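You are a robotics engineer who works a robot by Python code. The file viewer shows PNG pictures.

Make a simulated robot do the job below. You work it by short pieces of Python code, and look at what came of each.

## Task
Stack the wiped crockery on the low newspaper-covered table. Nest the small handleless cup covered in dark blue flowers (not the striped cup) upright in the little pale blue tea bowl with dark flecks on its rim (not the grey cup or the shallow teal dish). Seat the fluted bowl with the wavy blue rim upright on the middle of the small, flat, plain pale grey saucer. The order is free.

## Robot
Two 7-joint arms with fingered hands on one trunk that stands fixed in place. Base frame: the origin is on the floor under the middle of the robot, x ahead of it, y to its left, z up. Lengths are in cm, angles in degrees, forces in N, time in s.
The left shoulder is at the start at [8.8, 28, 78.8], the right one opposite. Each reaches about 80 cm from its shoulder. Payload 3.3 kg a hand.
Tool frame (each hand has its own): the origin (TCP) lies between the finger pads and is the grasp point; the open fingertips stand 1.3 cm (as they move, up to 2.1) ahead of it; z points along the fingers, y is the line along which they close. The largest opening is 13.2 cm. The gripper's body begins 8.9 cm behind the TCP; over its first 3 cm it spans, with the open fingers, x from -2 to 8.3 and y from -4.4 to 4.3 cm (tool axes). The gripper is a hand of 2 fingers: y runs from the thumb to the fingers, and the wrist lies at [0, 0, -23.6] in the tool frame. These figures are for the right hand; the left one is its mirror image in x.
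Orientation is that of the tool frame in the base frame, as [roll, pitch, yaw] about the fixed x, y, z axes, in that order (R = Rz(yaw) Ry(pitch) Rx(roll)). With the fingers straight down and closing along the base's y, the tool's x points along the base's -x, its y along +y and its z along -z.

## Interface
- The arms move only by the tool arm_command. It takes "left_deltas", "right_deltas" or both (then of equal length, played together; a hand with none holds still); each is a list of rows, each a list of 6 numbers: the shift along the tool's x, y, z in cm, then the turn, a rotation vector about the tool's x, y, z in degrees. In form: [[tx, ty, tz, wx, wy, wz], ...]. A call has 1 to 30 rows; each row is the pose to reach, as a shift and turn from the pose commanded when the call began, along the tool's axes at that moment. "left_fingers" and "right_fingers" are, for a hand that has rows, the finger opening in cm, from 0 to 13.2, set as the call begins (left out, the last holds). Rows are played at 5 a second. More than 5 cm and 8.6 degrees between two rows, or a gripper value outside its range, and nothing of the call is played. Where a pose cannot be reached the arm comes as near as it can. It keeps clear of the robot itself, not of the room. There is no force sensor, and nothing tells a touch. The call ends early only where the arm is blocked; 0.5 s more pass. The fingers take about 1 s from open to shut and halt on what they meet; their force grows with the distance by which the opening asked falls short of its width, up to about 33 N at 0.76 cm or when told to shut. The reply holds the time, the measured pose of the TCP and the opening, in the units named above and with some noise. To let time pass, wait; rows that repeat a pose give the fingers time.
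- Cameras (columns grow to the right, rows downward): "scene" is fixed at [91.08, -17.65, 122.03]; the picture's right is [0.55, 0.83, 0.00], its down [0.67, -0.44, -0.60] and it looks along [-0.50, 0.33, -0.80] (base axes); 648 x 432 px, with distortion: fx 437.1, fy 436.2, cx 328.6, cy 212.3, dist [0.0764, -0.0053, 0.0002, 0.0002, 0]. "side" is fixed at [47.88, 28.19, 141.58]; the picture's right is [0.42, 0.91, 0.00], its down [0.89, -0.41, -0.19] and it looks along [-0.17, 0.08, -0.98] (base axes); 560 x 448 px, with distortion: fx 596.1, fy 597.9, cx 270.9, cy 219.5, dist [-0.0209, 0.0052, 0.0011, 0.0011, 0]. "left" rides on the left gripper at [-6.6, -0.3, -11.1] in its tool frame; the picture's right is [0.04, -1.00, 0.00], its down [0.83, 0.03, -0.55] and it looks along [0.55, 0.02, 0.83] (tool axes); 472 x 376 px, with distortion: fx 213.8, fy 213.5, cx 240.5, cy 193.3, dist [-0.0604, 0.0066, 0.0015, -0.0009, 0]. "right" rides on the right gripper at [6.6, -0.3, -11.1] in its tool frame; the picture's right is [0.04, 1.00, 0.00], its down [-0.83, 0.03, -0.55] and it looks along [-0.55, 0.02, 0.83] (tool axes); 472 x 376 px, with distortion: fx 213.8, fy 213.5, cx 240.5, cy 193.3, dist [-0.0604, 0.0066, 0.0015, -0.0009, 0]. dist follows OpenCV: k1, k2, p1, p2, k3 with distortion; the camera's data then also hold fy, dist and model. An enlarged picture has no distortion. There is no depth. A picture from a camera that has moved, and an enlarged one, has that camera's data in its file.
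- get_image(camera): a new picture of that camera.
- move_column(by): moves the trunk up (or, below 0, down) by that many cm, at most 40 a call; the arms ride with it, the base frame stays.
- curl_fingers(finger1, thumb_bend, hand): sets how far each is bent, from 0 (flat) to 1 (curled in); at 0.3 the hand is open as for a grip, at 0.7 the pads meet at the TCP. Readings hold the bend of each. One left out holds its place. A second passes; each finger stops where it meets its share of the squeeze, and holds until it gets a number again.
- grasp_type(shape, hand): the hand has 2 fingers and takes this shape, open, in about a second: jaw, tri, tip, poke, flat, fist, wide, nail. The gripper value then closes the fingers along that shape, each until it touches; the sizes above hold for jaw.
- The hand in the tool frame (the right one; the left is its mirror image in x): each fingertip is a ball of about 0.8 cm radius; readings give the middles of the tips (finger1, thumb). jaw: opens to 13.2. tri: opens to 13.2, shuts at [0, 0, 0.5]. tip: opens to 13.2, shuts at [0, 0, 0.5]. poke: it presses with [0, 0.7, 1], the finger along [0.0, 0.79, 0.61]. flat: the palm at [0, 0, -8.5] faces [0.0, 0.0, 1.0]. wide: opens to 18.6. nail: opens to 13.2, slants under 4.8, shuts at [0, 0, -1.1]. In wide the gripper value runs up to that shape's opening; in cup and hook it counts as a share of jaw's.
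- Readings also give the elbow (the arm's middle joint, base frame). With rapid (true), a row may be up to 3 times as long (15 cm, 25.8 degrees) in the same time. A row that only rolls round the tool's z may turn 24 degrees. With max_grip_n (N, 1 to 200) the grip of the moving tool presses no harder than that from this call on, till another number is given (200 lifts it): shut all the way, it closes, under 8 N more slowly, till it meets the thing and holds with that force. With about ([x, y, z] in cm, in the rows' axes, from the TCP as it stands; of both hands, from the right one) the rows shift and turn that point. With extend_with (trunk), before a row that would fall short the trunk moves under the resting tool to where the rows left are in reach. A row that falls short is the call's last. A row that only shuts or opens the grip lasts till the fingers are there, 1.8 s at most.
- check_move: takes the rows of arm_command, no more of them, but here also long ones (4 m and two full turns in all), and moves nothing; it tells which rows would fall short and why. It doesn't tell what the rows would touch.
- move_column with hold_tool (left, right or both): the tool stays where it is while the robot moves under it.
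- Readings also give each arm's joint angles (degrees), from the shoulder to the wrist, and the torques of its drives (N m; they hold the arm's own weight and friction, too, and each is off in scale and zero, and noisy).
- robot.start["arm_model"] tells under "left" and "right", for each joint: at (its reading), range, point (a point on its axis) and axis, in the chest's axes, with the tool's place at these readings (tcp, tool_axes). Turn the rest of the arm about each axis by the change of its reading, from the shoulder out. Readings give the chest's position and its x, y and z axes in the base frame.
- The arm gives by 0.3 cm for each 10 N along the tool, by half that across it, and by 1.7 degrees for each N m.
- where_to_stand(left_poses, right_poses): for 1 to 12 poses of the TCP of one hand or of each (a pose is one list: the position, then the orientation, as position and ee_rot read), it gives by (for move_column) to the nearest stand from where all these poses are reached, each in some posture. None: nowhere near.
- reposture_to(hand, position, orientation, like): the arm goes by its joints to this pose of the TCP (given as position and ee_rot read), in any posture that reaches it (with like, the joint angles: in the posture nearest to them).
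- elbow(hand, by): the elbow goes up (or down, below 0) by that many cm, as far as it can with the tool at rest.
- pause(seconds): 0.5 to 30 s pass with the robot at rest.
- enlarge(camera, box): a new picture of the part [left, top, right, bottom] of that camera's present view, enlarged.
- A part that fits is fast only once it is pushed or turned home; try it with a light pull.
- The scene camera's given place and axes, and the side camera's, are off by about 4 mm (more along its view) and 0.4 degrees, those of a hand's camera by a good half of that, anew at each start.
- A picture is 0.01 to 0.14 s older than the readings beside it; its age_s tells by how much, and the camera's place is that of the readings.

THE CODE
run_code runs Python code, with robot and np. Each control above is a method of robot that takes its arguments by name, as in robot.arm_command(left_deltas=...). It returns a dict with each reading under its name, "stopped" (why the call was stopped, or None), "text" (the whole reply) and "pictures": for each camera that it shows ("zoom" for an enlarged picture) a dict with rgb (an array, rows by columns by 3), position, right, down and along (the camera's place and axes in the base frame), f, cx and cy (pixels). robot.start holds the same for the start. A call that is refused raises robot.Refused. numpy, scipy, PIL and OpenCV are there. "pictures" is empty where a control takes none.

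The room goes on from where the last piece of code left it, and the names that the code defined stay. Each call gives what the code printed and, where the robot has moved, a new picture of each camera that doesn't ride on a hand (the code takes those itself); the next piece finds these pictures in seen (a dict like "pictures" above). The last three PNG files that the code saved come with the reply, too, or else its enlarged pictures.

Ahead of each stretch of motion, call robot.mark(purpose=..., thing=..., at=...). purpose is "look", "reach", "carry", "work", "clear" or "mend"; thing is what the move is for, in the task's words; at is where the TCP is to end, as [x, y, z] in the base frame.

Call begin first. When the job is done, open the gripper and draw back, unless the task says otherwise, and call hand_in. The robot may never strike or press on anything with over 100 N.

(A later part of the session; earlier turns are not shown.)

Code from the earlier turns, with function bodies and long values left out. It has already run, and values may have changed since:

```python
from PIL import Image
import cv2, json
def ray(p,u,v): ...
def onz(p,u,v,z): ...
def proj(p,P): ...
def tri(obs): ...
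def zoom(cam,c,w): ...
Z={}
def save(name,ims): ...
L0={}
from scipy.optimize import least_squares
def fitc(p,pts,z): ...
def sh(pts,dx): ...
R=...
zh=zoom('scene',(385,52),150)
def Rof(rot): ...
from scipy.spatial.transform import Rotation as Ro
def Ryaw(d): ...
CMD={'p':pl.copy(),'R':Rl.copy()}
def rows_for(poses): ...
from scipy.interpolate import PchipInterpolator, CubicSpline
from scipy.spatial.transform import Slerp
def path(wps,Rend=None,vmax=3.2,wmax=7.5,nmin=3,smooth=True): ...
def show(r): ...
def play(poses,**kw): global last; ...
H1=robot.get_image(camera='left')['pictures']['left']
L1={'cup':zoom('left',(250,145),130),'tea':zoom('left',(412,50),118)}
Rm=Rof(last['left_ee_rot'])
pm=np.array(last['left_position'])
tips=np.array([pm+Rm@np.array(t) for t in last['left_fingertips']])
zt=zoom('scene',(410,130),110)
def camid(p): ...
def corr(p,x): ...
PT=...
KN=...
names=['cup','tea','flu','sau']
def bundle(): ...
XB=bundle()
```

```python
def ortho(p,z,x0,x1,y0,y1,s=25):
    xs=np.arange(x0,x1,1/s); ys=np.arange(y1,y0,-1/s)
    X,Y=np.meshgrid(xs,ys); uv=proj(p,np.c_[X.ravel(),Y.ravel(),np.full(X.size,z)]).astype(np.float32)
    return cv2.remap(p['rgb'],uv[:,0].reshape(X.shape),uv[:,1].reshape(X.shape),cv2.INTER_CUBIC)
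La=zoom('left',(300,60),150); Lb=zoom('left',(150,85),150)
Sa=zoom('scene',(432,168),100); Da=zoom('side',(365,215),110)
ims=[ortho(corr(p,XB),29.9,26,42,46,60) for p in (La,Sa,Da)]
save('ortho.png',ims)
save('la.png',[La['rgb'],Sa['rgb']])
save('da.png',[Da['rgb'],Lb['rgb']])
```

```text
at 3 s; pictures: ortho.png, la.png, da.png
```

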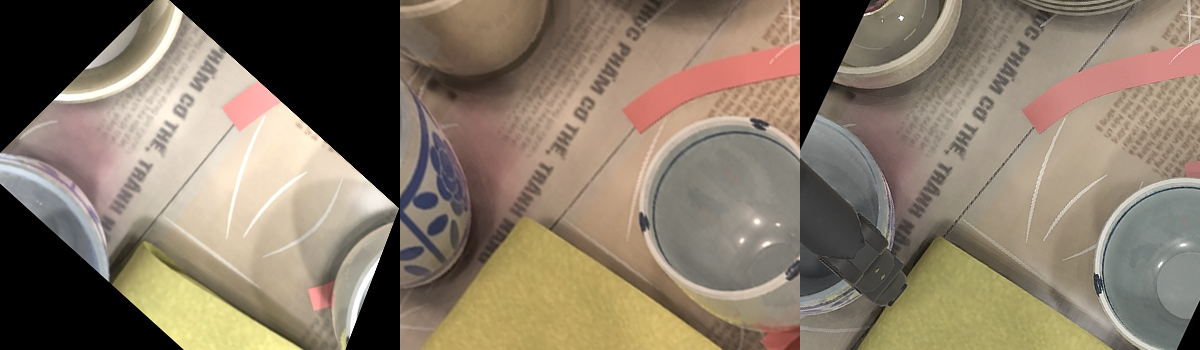

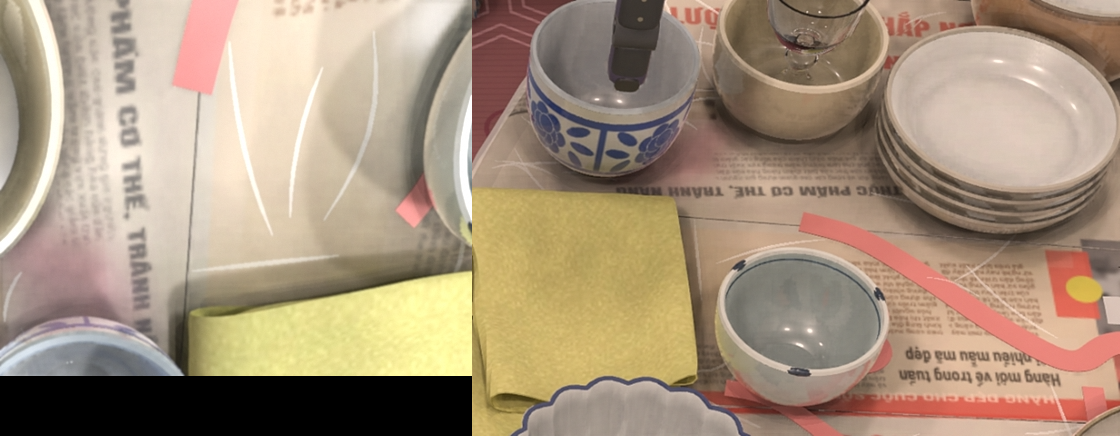

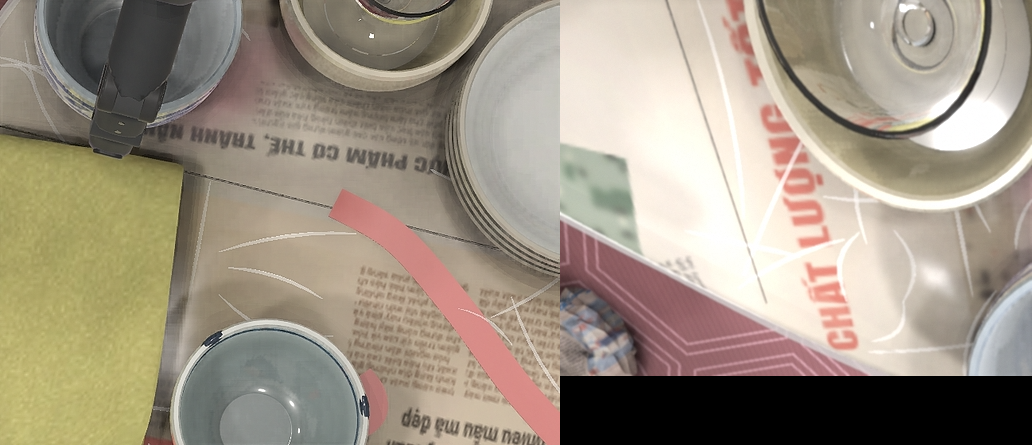

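```python
PT=PT[:4]+[[(La,172,86),(Sa,804-472,212),(Da,343,189)],[(La,212,95),(Sa,799-472,231),(Da,328,217)],
  [(La,271,235),(Da,219,251),(L0['tea'],0,0)][:2],[(La,290,218),(Da,227,268),(L0['tea'],697-472,0)][:2],[(La,322,67),(Da,322,297),(L0['tea'],628-472,288)]]
XB=bundle()
def circ(c,r,z,n=90):
    a=np.linspace(0,2*np.pi,n); return np.c_[c[0]+r*np.cos(a),c[1]+r*np.sin(a),np.full(n,z)]
def overlay(p,cs,s=1.6,cal=True):
    im=cv2.resize(p['rgb'],None,fx=s,fy=s,interpolation=cv2.INTER_CUBIC).copy()
    q=corr(p,XB) if cal else p
    for C in cs:
        for u,v in proj(q,C): cv2.circle(im,(int(round((u+.5)*s-.5)),int(round((v+.5)*s-.5))),1,(255,0,0),-1)
    return im
G={n:XB[18+4*i:22+4*i].copy() for i,n in enumerate(names)}
cu=G['cup'];T=29.9
save('o1.png',[overlay(Z['cup'][0],[circ(cu,cu[3],cu[2]),circ(cu,3.75,cu[2]-1.5),circ(cu,3.4,cu[2]-3.5),circ(cu,2.6,T+.8)])[100:600,300:760],
  overlay(Z['flu'][0],[circ(G['flu'],5.29,G['flu'][2]),circ(G['flu'],4.9,G['flu'][2]-1.5),circ(G['flu'],4.0,G['flu'][2]-3.8),circ(G['flu'],2.5,T)])[100:600,260:800]])
# inner floors
print('cup floor',[ (z,fitc(corr(Z['cup'][1],XB),sh([(863,260),(914,210),(965,260),(914,309)],648),z).tolist(),fitc(corr(L1['cup'],XB),[(168,140),(228,84),(287,135),(228,197)],z).tolist()) for z in (30.2,30.6,31)])
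print('tea floor',[ (z,fitc(corr(Z['tea'][1],XB),sh([(871,242),(912,201),(953,242),(912,283)],648),z).tolist(),fitc(corr(L1['tea'],XB),sh([(693,125),(660,86),(615,222),(670,187)],472),z).tolist()) for z in (30.2,30.6,31)])
print('flu floor',[ (z,fitc(corr(Z['flu'][1],XB),sh([(860,227),(922,164),(985,227),(922,290)],648),z).tolist()) for z in (30.2,30.6,31)])
```

```text
cost 14.219682202024252
[[ 0.15 -0.2  -0.51  0.31 -0.01  0.09]
 [-0.17  0.1   0.28 -0.2  -0.37  0.14]
 [ 0.03 -0.05 -0.3  -0.17 -0.07 -0.24]]
cup [26.73 50.53 35.6   3.72]
tea [41.65 48.52 34.1   3.51]
flu [45.79 35.86 36.18  5.29]
sau [54.93 41.74 31.18  4.83]
[[44.03 46.15 34.11]
 [42.74 51.73 34.18]
 [38.28 47.93 34.16]
 [55.84 32.78 30.12]
 [34.85 55.68 29.83]
 [35.59 54.72 29.83]
 [35.02 50.44 29.71]
 [35.72 50.43 29.68]
 [38.24 53.13 29.87]]
cup floor [(30.2, [26.62, 50.59, 1.69, 0.0], [26.69, 50.52, 1.7, 0.04]), (30.6, [26.7, 50.51, 1.69, 0.0], [26.76, 50.62, 1.66, 0.04]), (31, [26.78, 50.43, 1.68, 0.0], [26.84, 50.72, 1.63, 0.04])]
tea floor [(30.2, [41.63, 48.57, 1.33, 0.01], [41.74, 48.46, 1.35, 0.0]), (30.6, [41.65, 48.49, 1.32, 0.01], [41.54, 48.6, 1.32, 0.0]), (31, [41.68, 48.42, 1.32, 0.01], [41.34, 48.74, 1.3, 0.0])]
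flu floor [(30.2, [45.81, 35.9, 1.99, 0.0]), (30.6, [45.81, 35.87, 1.98, 0.0]), (31, [45.82, 35.85, 1.97, 0.0])]
at 3 s; pictures: o1.png
```

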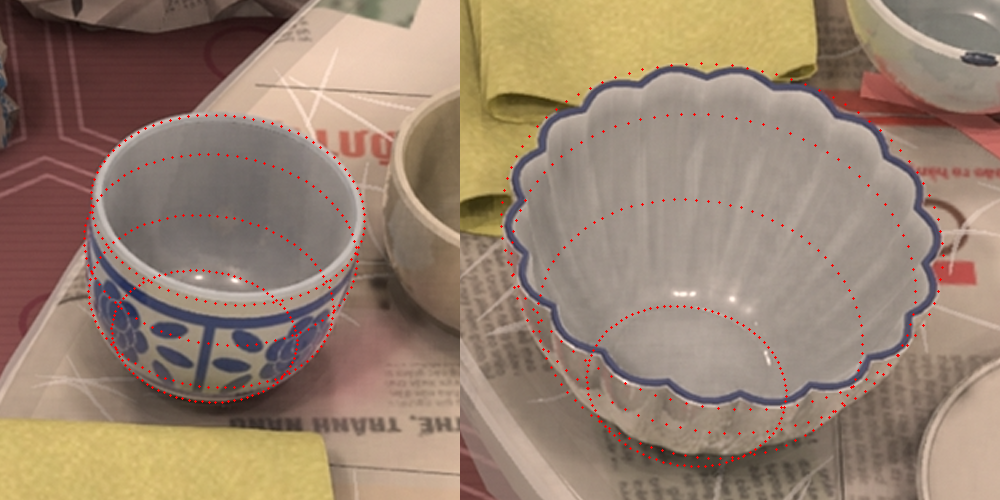

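```python
def meas(n=6):
    rs=[robot.get_image(camera='side') for i in range(n)]
    if 'left_position' not in rs[0]: return np.array(last['left_position']),Rof(last['left_ee_rot'])
    return np.mean([r['left_position'] for r in rs],0),Ro.from_matrix([Rof(r['left_ee_rot']) for r in rs]).mean().as_matrix()
pm,Rm=meas(); print(pm, Ro.from_matrix(Rm@CMD['R'].T).as_rotvec(degrees=True))
bias=pm-CMD['p']; print('bias',bias)
tg=np.array([26.73,50.53,34.95])
robot.mark(purpose='reach',thing='small handleless cup with dark blue flowers',at=tg.tolist())
r=play(path([tg-bias+[-0.05,0.05,3],tg-bias],vmax=2.0))
H2=robot.get_image(camera='left')['pictures']['left']
Image.fromarray(cv2.resize(H2['rgb'],None,fx=2,fy=2,interpolation=cv2.INTER_CUBIC)).save('h2.png')
```

```text
[26.11 51.14 40.81] [-0.28178757 -0.02440545 -0.09965073]
bias [-0.09 -0.16 -0.19]
stopped None
time 4.8
left_position [26.73, 50.72, 34.81]
left_ee_rot [-179.8, -0.2, -130.1]
left_gripper_width 10.7
left_fingertips [[-0.02, 6.24, 0.62], [-0.08, -6.4, 0.54]]
left_bend [0.37, 0.38]
left_joint angles [25.3, 88.5, -41.0, 111.3, -57.4, -13.4, -112.2]
left_joint torques [4.64, 10.58, 3.78, 1.39, 0.1, -0.14, 0.01]
left_elbow [11.42, 57.15, 76.33]
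chest position [6.97, 0.03, 79.63]
cmd [26.82 50.69 35.14]
at 5 s; pictures: scene, side, h2.png
```

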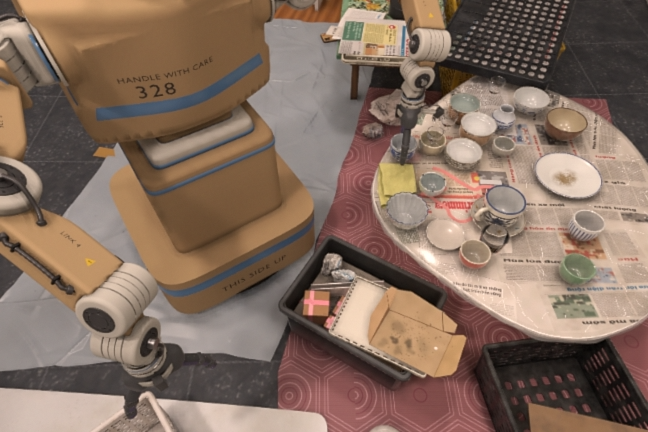

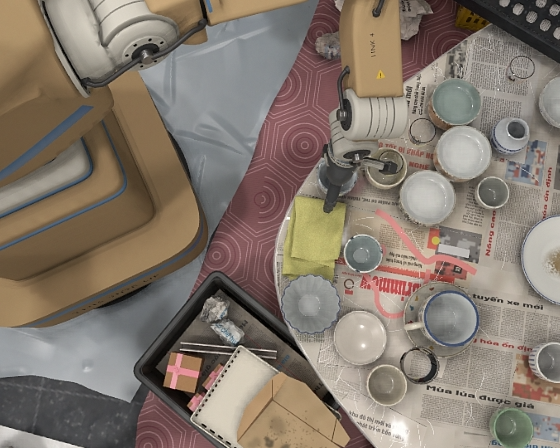

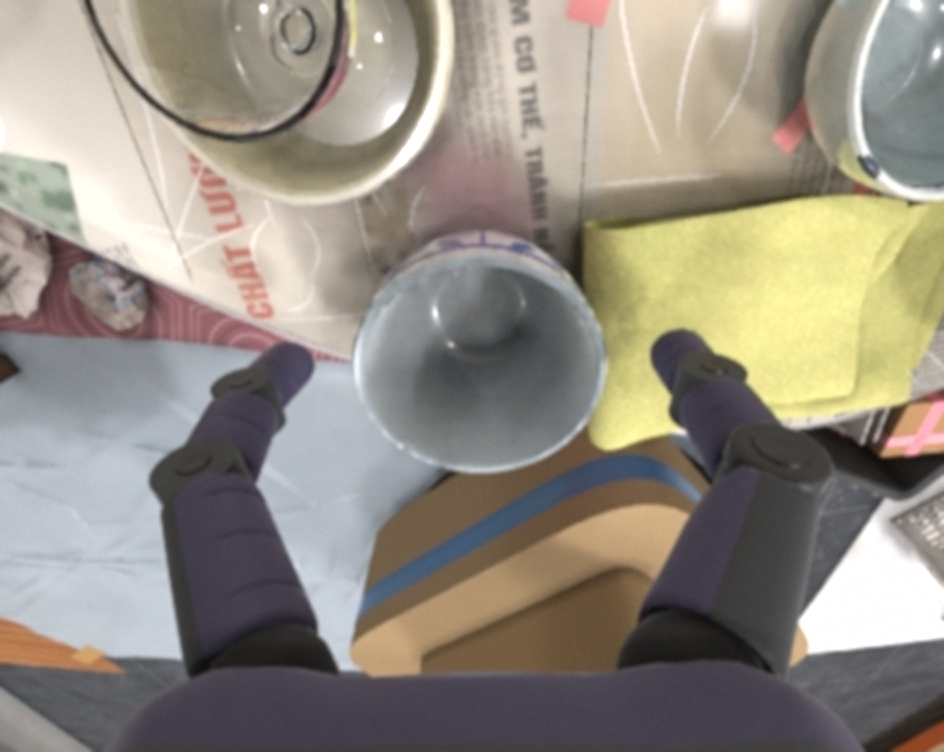

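```python
print(robot.get_image(camera='side').keys())
L2=zoom('left',(240,178),170)
cu=G['cup']
save('l2.png',[overlay(L2,[circ(cu,cu[3],cu[2])],s=2)])
pts=[(354,362),(480,249),(606,365),(485,471),(390,283),(570,280),(572,440),(395,443)]
for z in (35.3,35.6,35.9):
    c=fitc(corr(H2,XB),[(u/2-.25,v/2-.25) for u,v in pts],z); print(z,c, Rof(last['left_ee_rot']).T@(np.r_[c[:2],z]-last['left_position']))
```

```text
dict_keys(['stopped', 'text', 'taken', 'pictures'])
35.3 [2.655e+01 5.035e+01 3.880e+00 5.000e-02] [ 0.40067116 -0.10234483 -0.4882501 ]
35.6 [2.668e+01 5.049e+01 3.770e+00 5.000e-02] [ 0.21089445 -0.11265676 -0.78888021]
35.9 [2.681e+01 5.063e+01 3.660e+00 5.000e-02] [ 0.02111774 -0.12296869 -1.08951032]
at 5 s; pictures: l2.png
```

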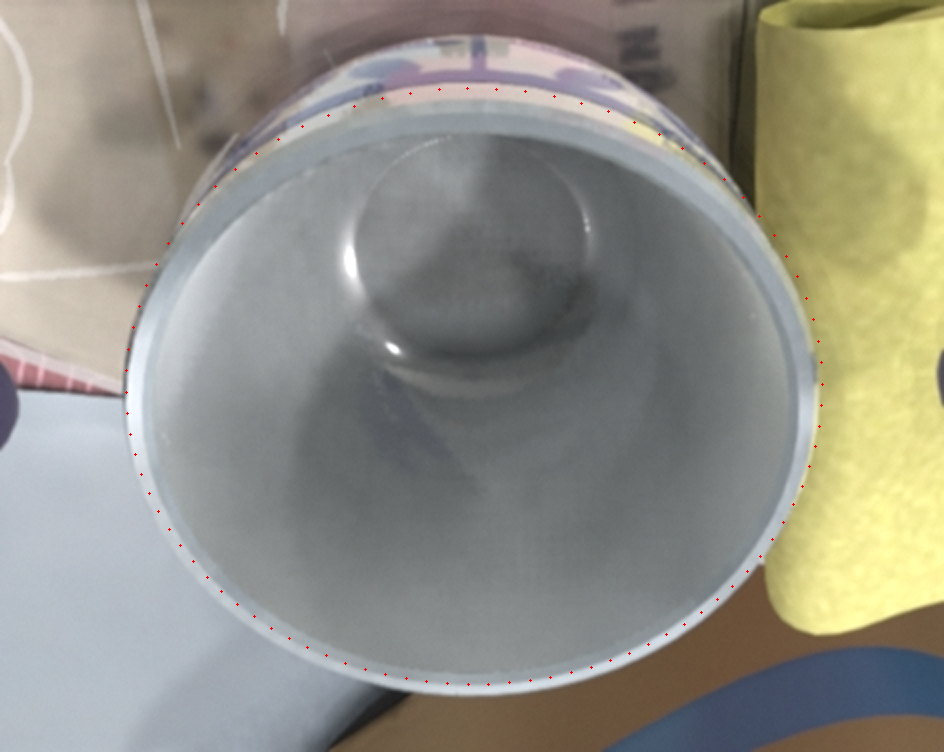

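```python
robot.mark(purpose='reach',thing='small handleless cup with dark blue flowers',at=[26.65,50.55,34.85])
pn=CMD['p']+CMD['R']@np.array([0.2,0,0])
r=play([(pn,CMD['R'])],left_fingers=0,max_grip_n=7)
print(r['text'])
H3=robot.get_image(camera='left')['pictures']['left']
Image.fromarray(cv2.resize(H3['rgb'],None,fx=2,fy=2,interpolation=cv2.INTER_CUBIC)).save('h3.png')
```

```text
stopped None
time 5.5
left_position [26.74, 50.48, 35.02]
left_ee_rot [-179.8, -0.1, -130.1]
left_gripper_width 10.18
left_fingertips [[0.04, 5.74, 0.51], [0.08, -5.65, 0.5]]
left_bend [0.4, 0.39]
left_joint angles [25.2, 88.6, -41.1, 111.8, -57.3, -13.6, -111.7]
left_joint torques [4.99, 10.35, 4.06, 1.08, 0.04, 0.01, -0.03]
left_elbow [11.27, 57.05, 76.66]
chest position [6.97, 0.03, 79.63]
cmd [26.69 50.54 35.14]
time: 5.5
left_position: [26.74, 50.48, 35.02]
left_ee_rot: [-179.8, -0.1, -130.1]
left_gripper_width: 10.18
left_shape: jaw
left_bend: [0.4, 0.39]
left_fingertips: [[0.04, 5.74, 0.51], [0.08, -5.65, 0.5]]
left_joint angles: [25.2, 88.6, -41.1, 111.8, -57.3, -13.6, -111.7]
left_joint torques: [4.99, 10.35, 4.06, 1.08, 0.04, 0.01, -0.03]
left_elbow: [11.27, 57.05, 76.66]
right_position: [56.08, -28.0, 39.24]
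right_ee_rot: [-179.9, -0.2, -180.0]
right_gripper_width: 13.16
right_shape: jaw
right_bend: [0.3, 0.3]
right_fingertips: [[0.0, 7.32, 0.54], [0.01, -7.39, 0.45]]
right_joint angles: [109.6, 15.5, -125.0, 53.0, -61.3, 20.5, 42.7]
right_joint torques: [16.23, -0.7, 3.36, -1.91, -0.08, -0.03, -0.12]
right_elbow: [37.27, -33.56, 77.23]
left joints allow a turn about the tool's z of: [60.0, -280.0]
trunk travel left (down, up): [-7.5, 68.6]
chest position: [6.97, 0.03, 79.63]
chest axes: [[0.9442, -0.0002, -0.3293], [0.0, 1.0, -0.0007], [0.3293, 0.0007, 0.9442]]
at 6 s; pictures: scene, side, h3.png
```

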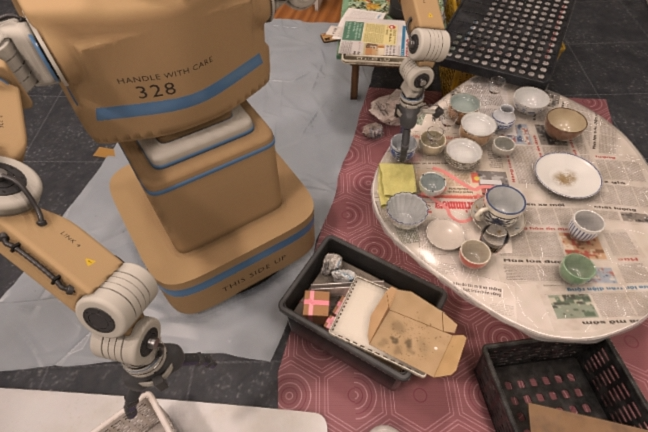

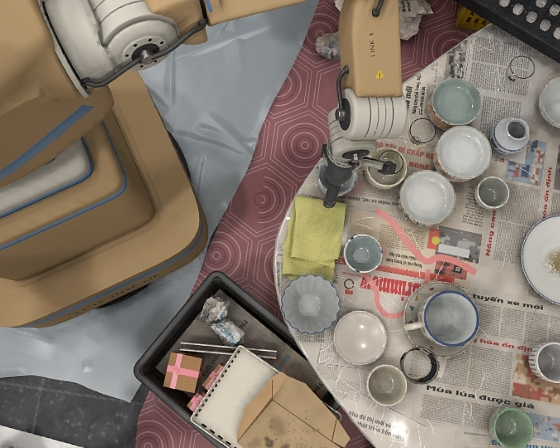

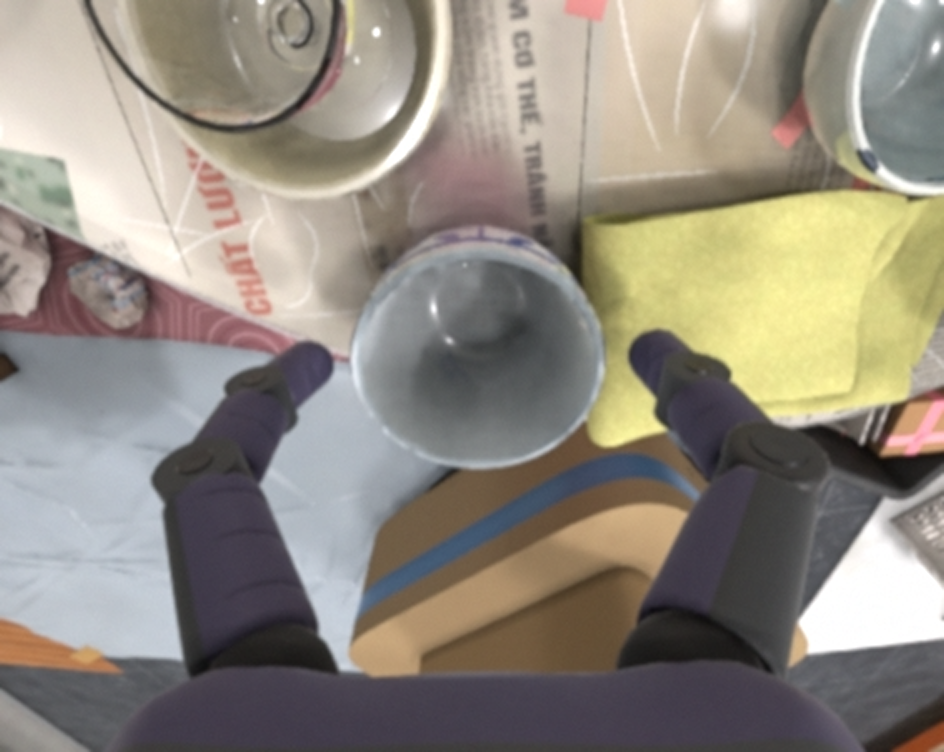

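```python
r=robot.pause(seconds=0.8); last=r; show(r)
H3=robot.get_image(camera='left')['pictures']['left']
Image.fromarray(cv2.resize(H3['rgb'],None,fx=2,fy=2,interpolation=cv2.INTER_CUBIC)).save('h3.png')
zt=zoom('scene',(403,147),100); save('zt.png',[zt['rgb']])
```

```text
stopped None
time 7.9
left_position [26.74, 50.48, 35.01]
left_ee_rot [-179.8, -0.1, -130.1]
left_gripper_width 6.57
left_fingertips [[-0.04, 3.87, 0.54], [0.01, -4.43, 0.38]]
left_bend [0.52, 0.48]
left_joint angles [25.2, 88.6, -41.1, 111.8, -57.3, -13.6, -111.8]
left_joint torques [5.18, 10.02, 4.07, 0.92, 0.02, -0.07, -0.03]
left_elbow [11.27, 57.05, 76.66]
chest position [6.97, 0.03, 79.63]
at 8 s; pictures: scene, side, h3.png, zt.png
```

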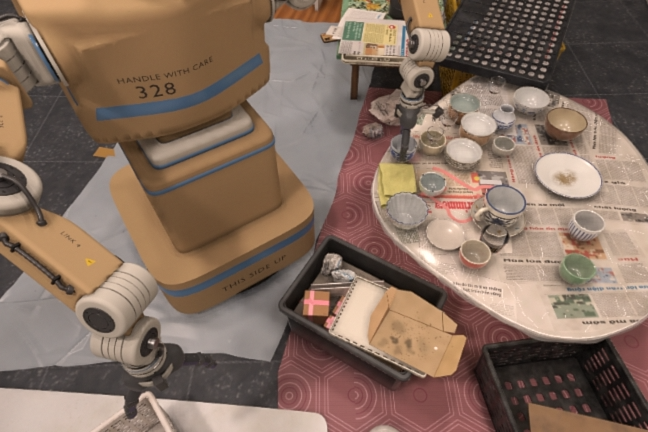

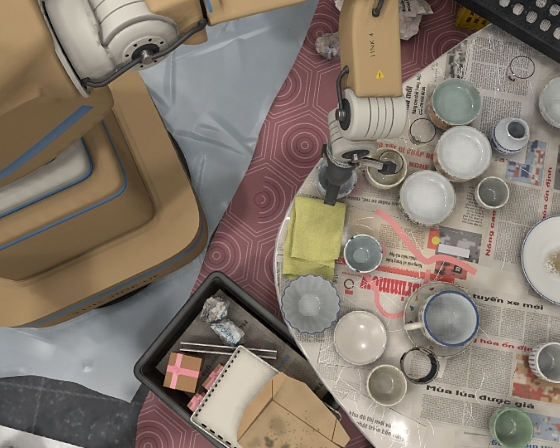

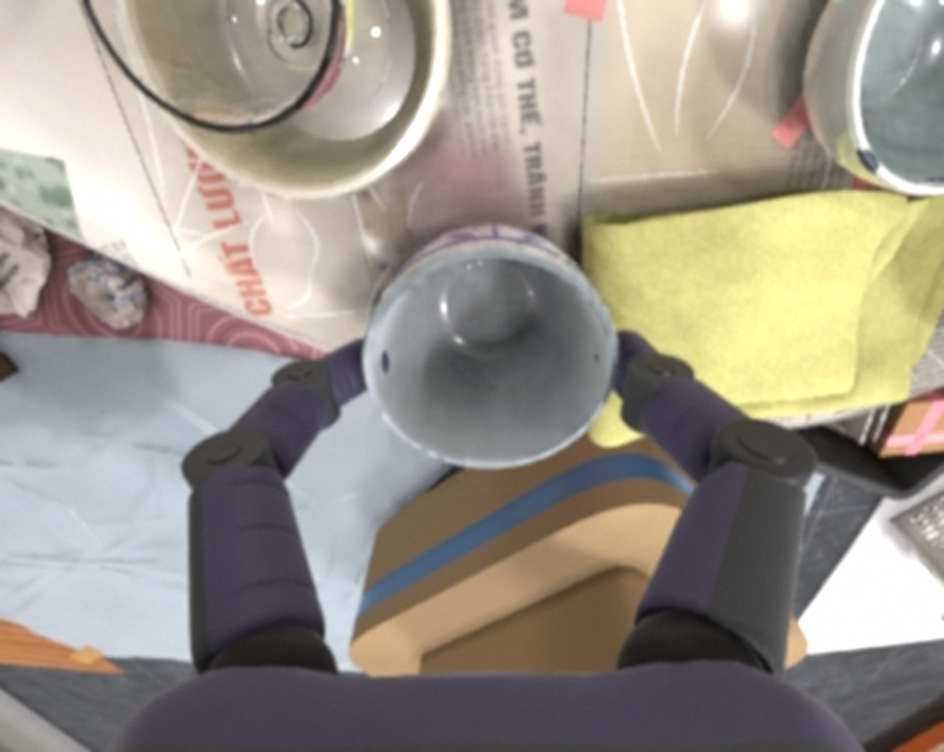

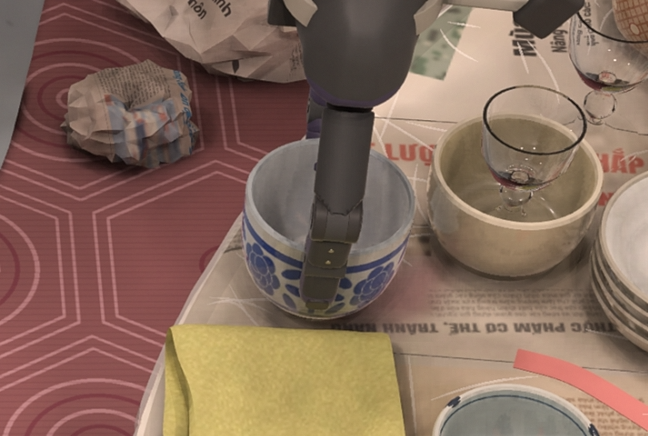

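```python
grip_z=last['left_position'][2]
bias=np.array([0.0,-0.05,-0.15])
off=CMD['R']@np.array([0,-0.3,0])
tg=np.array([G['tea'][0],G['tea'][1],40.3])-off
robot.mark(purpose='carry',thing='flowered cup into the pale blue tea bowl',at=np.round(tg,2).tolist())
p0=CMD['p'].copy()
r=play(path([p0+[0.1,0,3.0],p0+[3.5,-0.5,6.4],tg-bias+[-2.5,0.3,1.5],tg-bias],vmax=2.4))
H4=robot.get_image(camera='left')['pictures']['left']
Image.fromarray(cv2.resize(H4['rgb'],None,fx=2,fy=2,interpolation=cv2.INTER_CUBIC)).save('h4.png')
zt=zoom('scene',(432,172),100); zs=zoom('side',(365,250),96); save('zt.png',[zt['rgb'],zs['rgb']])
```

```text
stopped None
time 11.1
left_position [41.41, 48.78, 40.57]
left_ee_rot [-179.8, -0.1, -130.1]
left_gripper_width 6.57
left_fingertips [[-0.04, 3.87, 0.54], [0.01, -4.43, 0.38]]
left_bend [0.52, 0.48]
left_joint angles [93.7, 66.9, -86.2, 87.3, -79.0, -5.6, -110.5]
left_joint torques [10.64, 2.89, 5.36, 0.95, 0.12, -0.11, 0.02]
left_elbow [22.2, 53.73, 75.15]
chest position [7.02, 0.03, 79.57]
cmd [41.42 48.76 40.45]
at 11 s; pictures: scene, side, h4.png, zt.png
```

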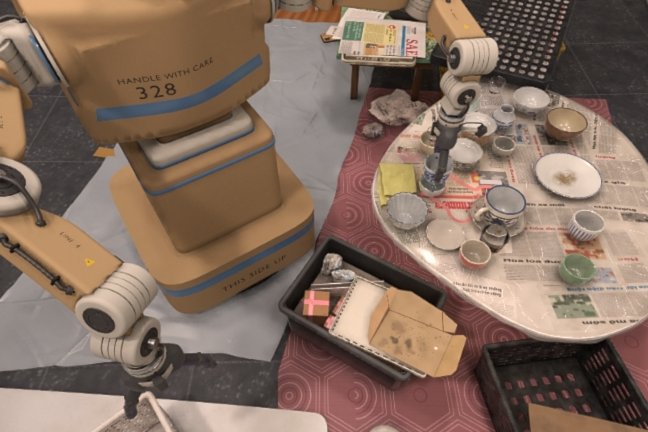

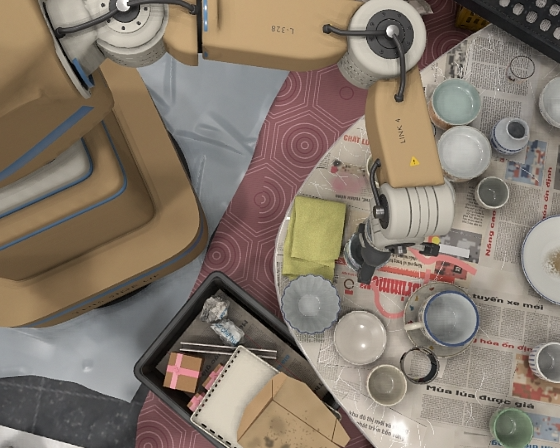

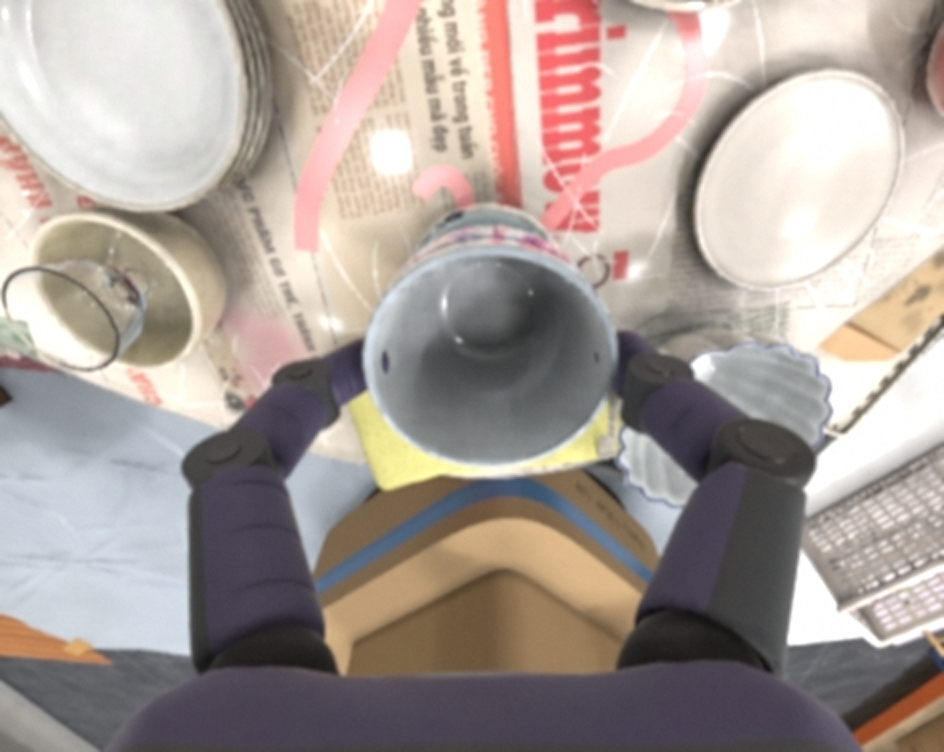

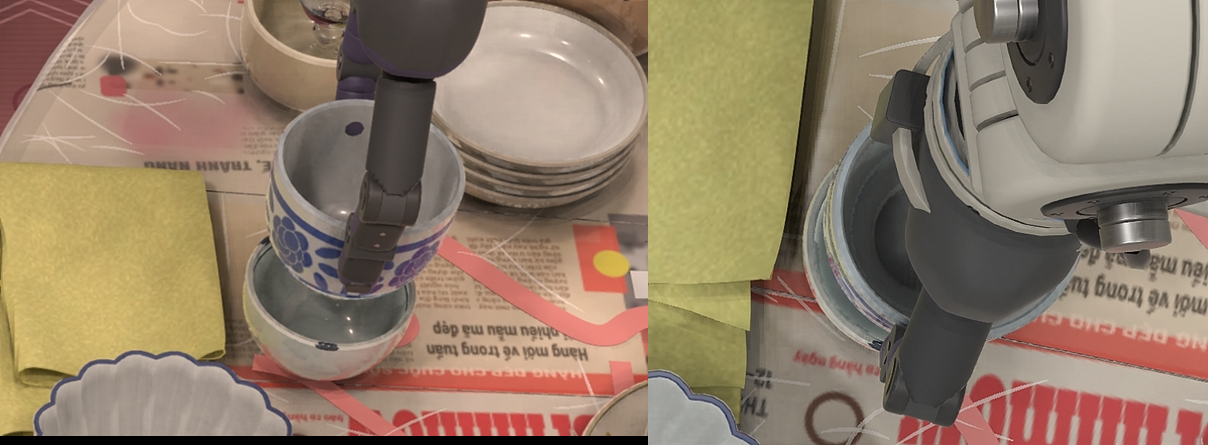

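```python
L4={'cup':zoom('left',(245,165),170),'sau':zoom('left',(400,90),140),'flu':zoom('left',(362,210),130)}
Rm=Rof(last['left_ee_rot']);pm=np.array(last['left_position'])
cc=pm+Rm@np.array([0,-0.3,-0.62]); print(cc)
te=G['tea']
save('l4.png',[overlay(L4['cup'],[circ(cc,3.72,cc[2]),circ(te,te[3],te[2])],s=1.6),overlay(zt,[circ(cc,3.72,cc[2]),circ(te,te[3],te[2])],s=1.6)[:,300:850]])
sa=G['sau'];fl=G['flu']
save('l5.png',[overlay(L4['sau'],[circ(sa,sa[3],sa[2])],s=1.4),overlay(L4['flu'],[circ(fl,fl[3],fl[2])],s=1.4)])
```

```text
[41.63851776 48.58898722 41.19104247]
at 11 s; pictures: l4.png, l5.png
```

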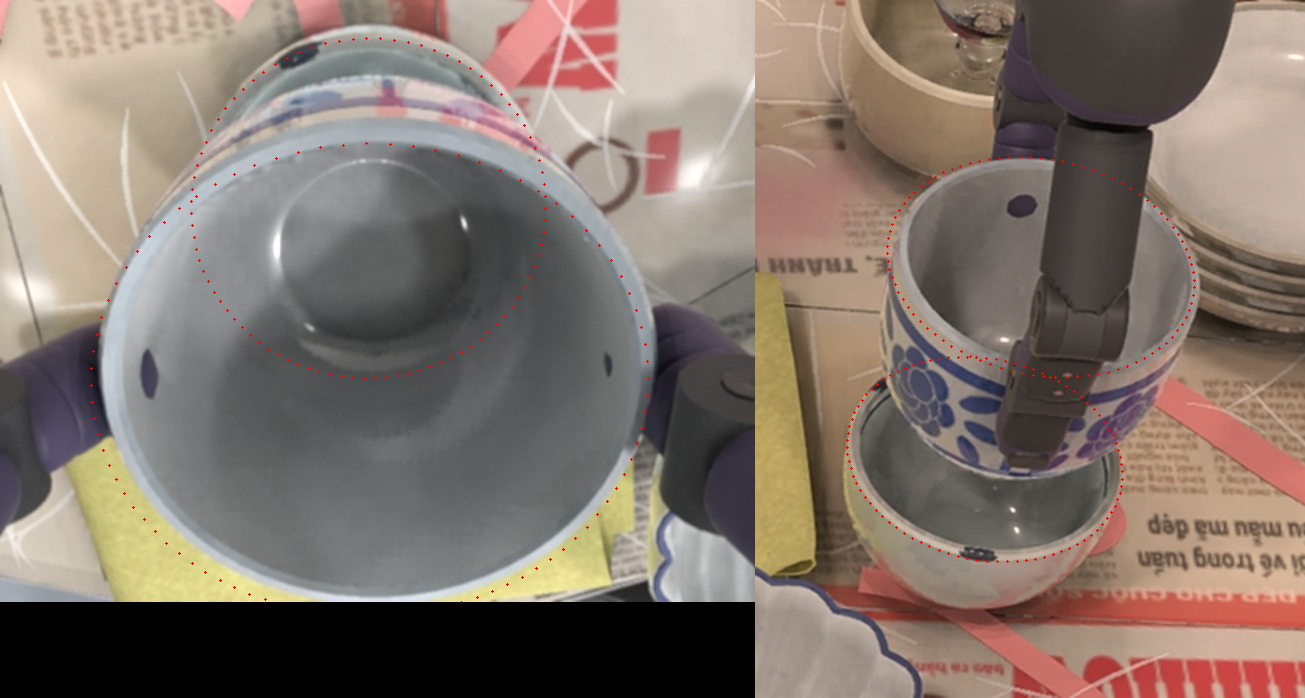

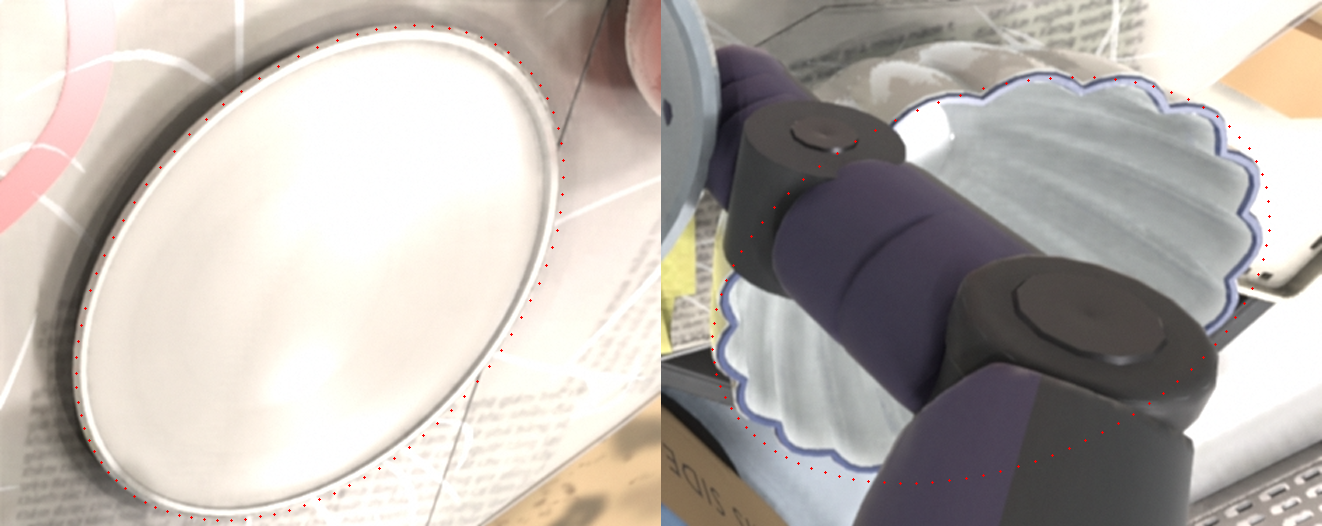

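```python
bias=np.array(last['left_position'])-CMD['p']
tg=np.array([41.46,48.80,37.15])
robot.mark(purpose='carry',thing='flowered cup into the pale blue tea bowl',at=tg.tolist())
r=play(path([tg-np.array([0,0,0.05])],vmax=0.9))
def cupcheck(tag):
    l=zoom('left',(245,165),170); s=zoom('scene',(432,178),100)
    Rm=Rof(last['left_ee_rot']);pm=np.array(last['left_position'])
    cc=pm+Rm@np.array([0,-0.3,-0.62])
    save(tag+'.png',[overlay(l,[circ(cc,3.72,cc[2]),circ(te,te[3],te[2])],s=1.6),overlay(s,[circ(cc,3.72,cc[2]),circ(te,te[3],te[2])],s=1.6)[:,300:850]])
    return l,s
l5,s5=cupcheck('c5')
def flow(a,b,box):
    g=lambda p:cv2.GaussianBlur(cv2.cvtColor(p['rgb'],cv2.COLOR_RGB2GRAY).astype(np.float32),(0,0),1)
    x0,y0,x1,y1=box; A=g(a)[y0:y1,x0:x1];B=g(b)[max(y0-12,0):y1+12,x0-12:x1+12]
    m=cv2.matchTemplate(B,A,cv2.TM_CCOEFF_NORMED); _,sc,_,(u,v)=cv2.minMaxLoc(m)
    return u-12,v-min(12,y0),round(sc,2)
print(flow(L4['cup'],l5,(150,52,330,110)),flow(L4['cup'],l5,(75,205,115,260)))
```

```text
stopped None
time 12.6
left_position [41.54, 48.86, 37.44]
left_ee_rot [-179.7, -0.1, -130.1]
left_gripper_width 6.53
left_fingertips [[0.01, 3.62, 0.43], [0.01, -4.43, 0.38]]
left_bend [0.53, 0.48]
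left_joint angles [90.8, 65.0, -90.3, 83.6, -72.1, -5.7, -112.4]
left_joint torques [8.34, 2.5, 3.5, 0.13, 0.34, -0.29, -0.01]
left_elbow [22.9, 53.33, 74.47]
chest position [7.08, 0.05, 79.76]
cmd [41.46 48.8  37.1 ]
(2, 5, 0.82) (1, 1, 0.98)
at 13 s; pictures: scene, side, c5.png
```

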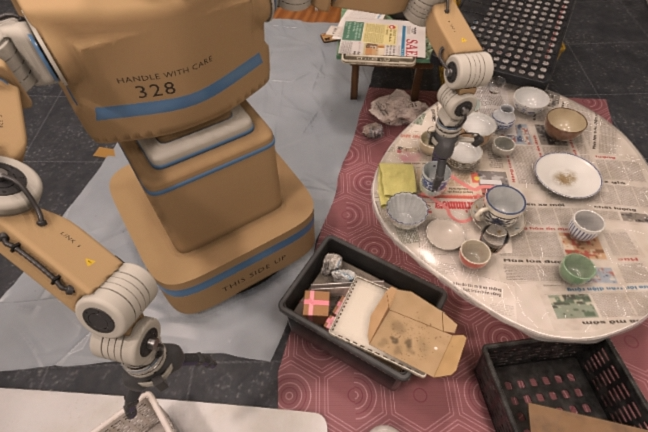

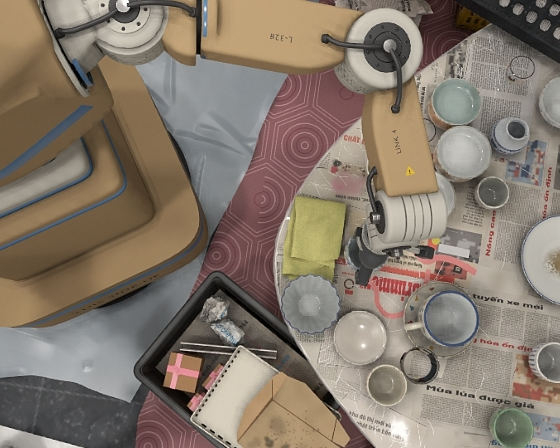

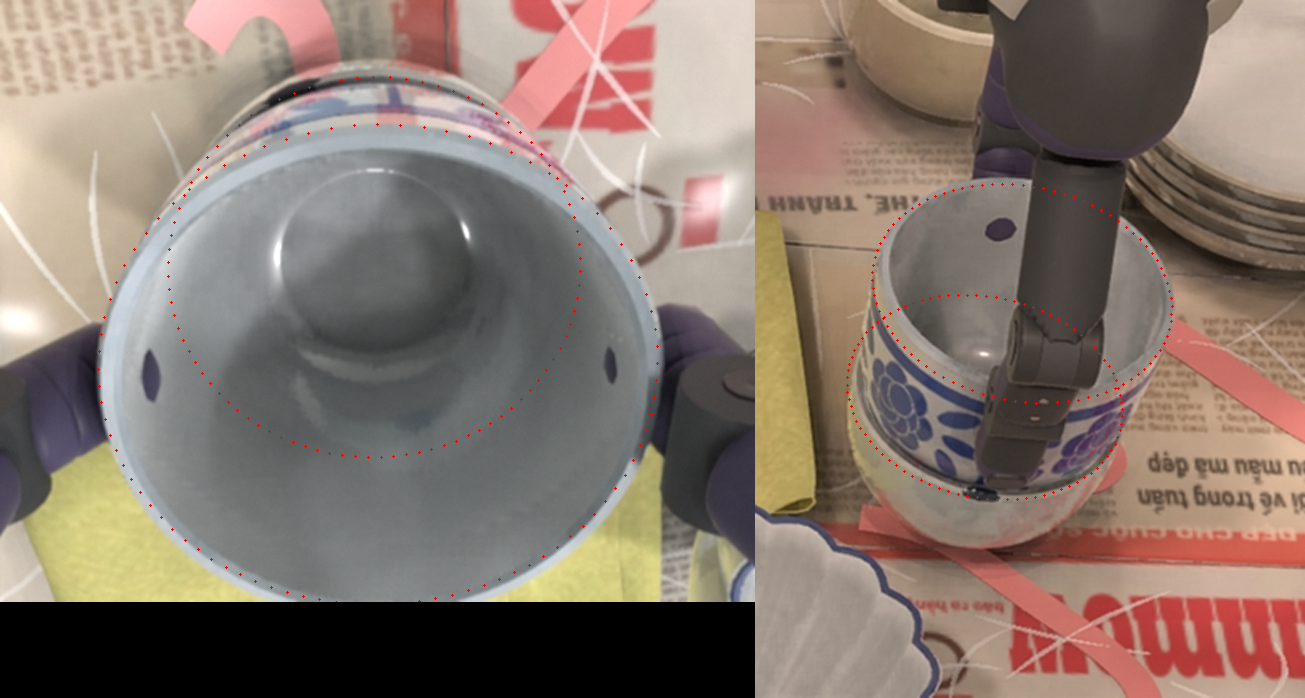

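```python
robot.mark(purpose='clear',thing='flowered cup nested in the tea bowl',at=[41.5,48.8,37.3])
r=play([(CMD['p'].copy(),CMD['R'])],left_fingers=10.5)
l6,s6=cupcheck('c6')
```

```text
stopped None
time 14.0
left_position [41.53, 48.84, 37.15]
left_ee_rot [-179.8, -0.1, -130.1]
left_gripper_width 10.43
left_fingertips [[0.03, 6.06, 0.52], [0.02, -6.09, 0.46]]
left_bend [0.38, 0.39]
left_joint angles [90.5, 64.8, -90.4, 83.4, -71.8, -5.8, -112.4]
left_joint torques [10.99, 3.35, 4.78, 0.47, 0.03, -0.02, -0.06]
left_elbow [23.11, 53.09, 74.0]
chest position [7.11, 0.08, 79.75]
cmd [41.46 48.8  37.1 ]
at 14 s; pictures: scene, side, c6.png
```

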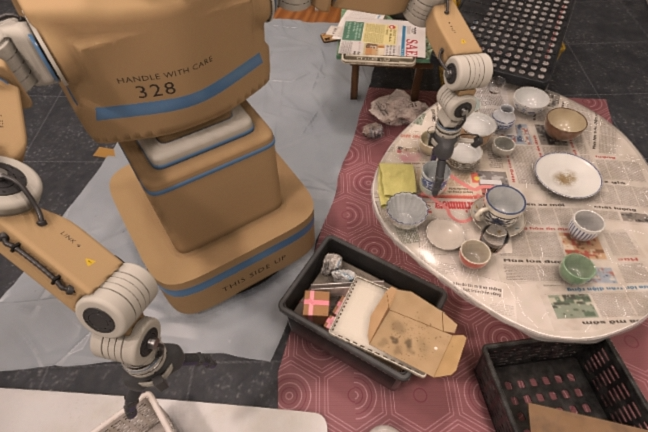

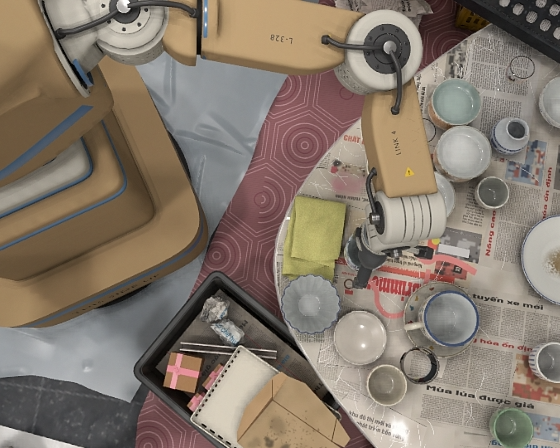

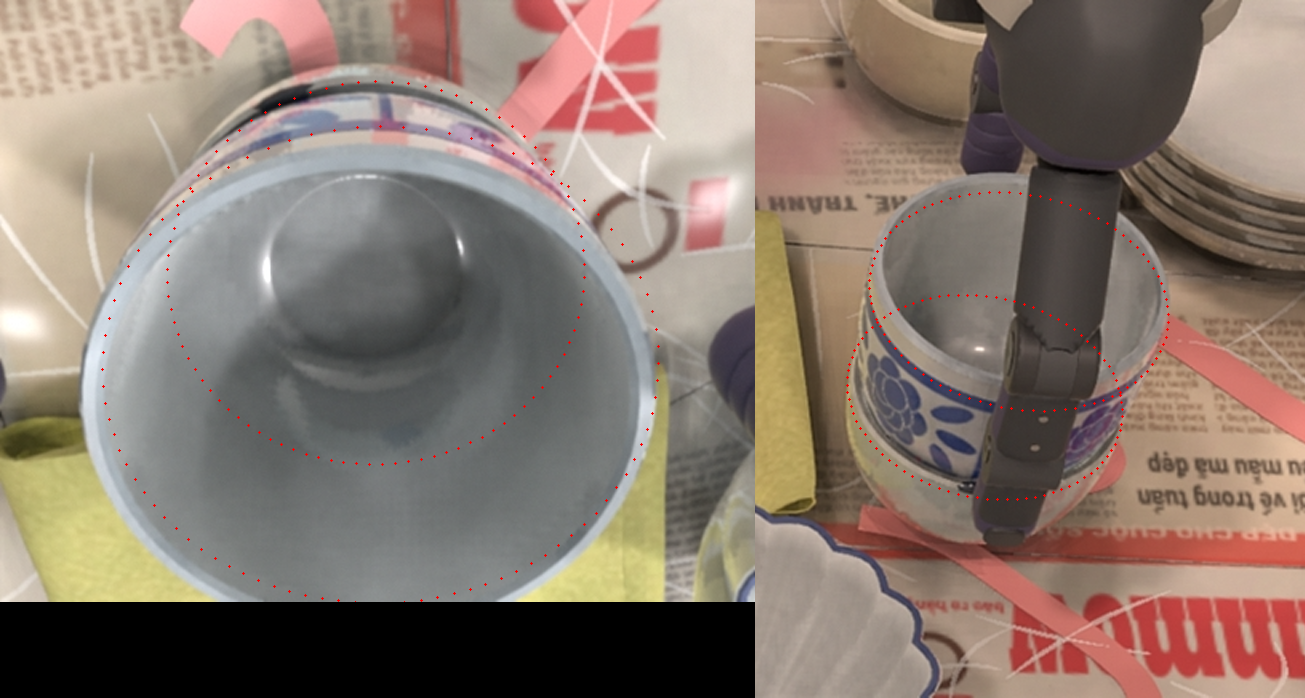

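```python
p0=CMD['p'].copy()
tg=np.array([45.8,35.95,41.0])
ps=path([p0+[0,0,3.0],p0+[0.7,-2.0,5.6],tg+[-0.5,2.0,1.6],tg],Ryaw(35),vmax=2.6)
print(np.round([p for p,_ in ps],1))
ck=robot.check_move(left_deltas=rows_for(ps)); print(ck['text'])
if 'every row is in reach' in ck['text']:
    robot.mark(purpose='reach',thing='fluted bowl with the wavy blue rim',at=tg.tolist())
    r=play(ps,left_fingers=13.2)
    H7=robot.get_image(camera='left')['pictures']['left']
    Image.fromarray(cv2.resize(H7['rgb'],None,fx=2,fy=2,interpolation=cv2.INTER_CUBIC)).save('h7.png')
    L7=zoom('left',(240,150),180)
    s7=zoom('scene',(425,190),120)
    save('l7.png',[overlay(L7,[circ(fl,fl[3],fl[2])],s=1.6),s7['rgb']])
```

```text
[[41.5 48.8 37.6]
 [41.5 48.8 38.8]
 [41.5 48.8 40.4]
 [41.9 47.4 42.4]
 [42.6 45.5 42.7]
 [43.5 43.2 42.7]
 [44.4 40.7 42.7]
 [45.1 38.6 42.6]
 [45.5 37.1 42.2]
 [45.7 36.3 41.3]
 [45.8 36.  41. ]]
every row is in reach
left fingertips at the last pose, as now bent (base frame): [[42.3, 40.9, 40.4], [49.3, 30.9, 40.6]]
stopped None
time 16.7
left_position [45.78, 35.75, 41.06]
left_ee_rot [179.8, 0.2, -144.9]
left_gripper_width 13.13
left_fingertips [[-0.04, 7.42, 0.51], [0.03, -7.48, 0.41]]
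left_bend [0.3, 0.31]
left_joint angles [112.4, 46.4, -113.3, 94.0, -68.9, 0.4, -97.5]
left_joint torques [13.69, 0.35, 4.84, 0.4, 0.08, -0.11, 0.0]
left_elbow [30.79, 47.29, 79.01]
chest position [7.08, -0.04, 79.5]
cmd [45.8  35.95 41.  ]
at 17 s; pictures: scene, side, h7.png, l7.png
```

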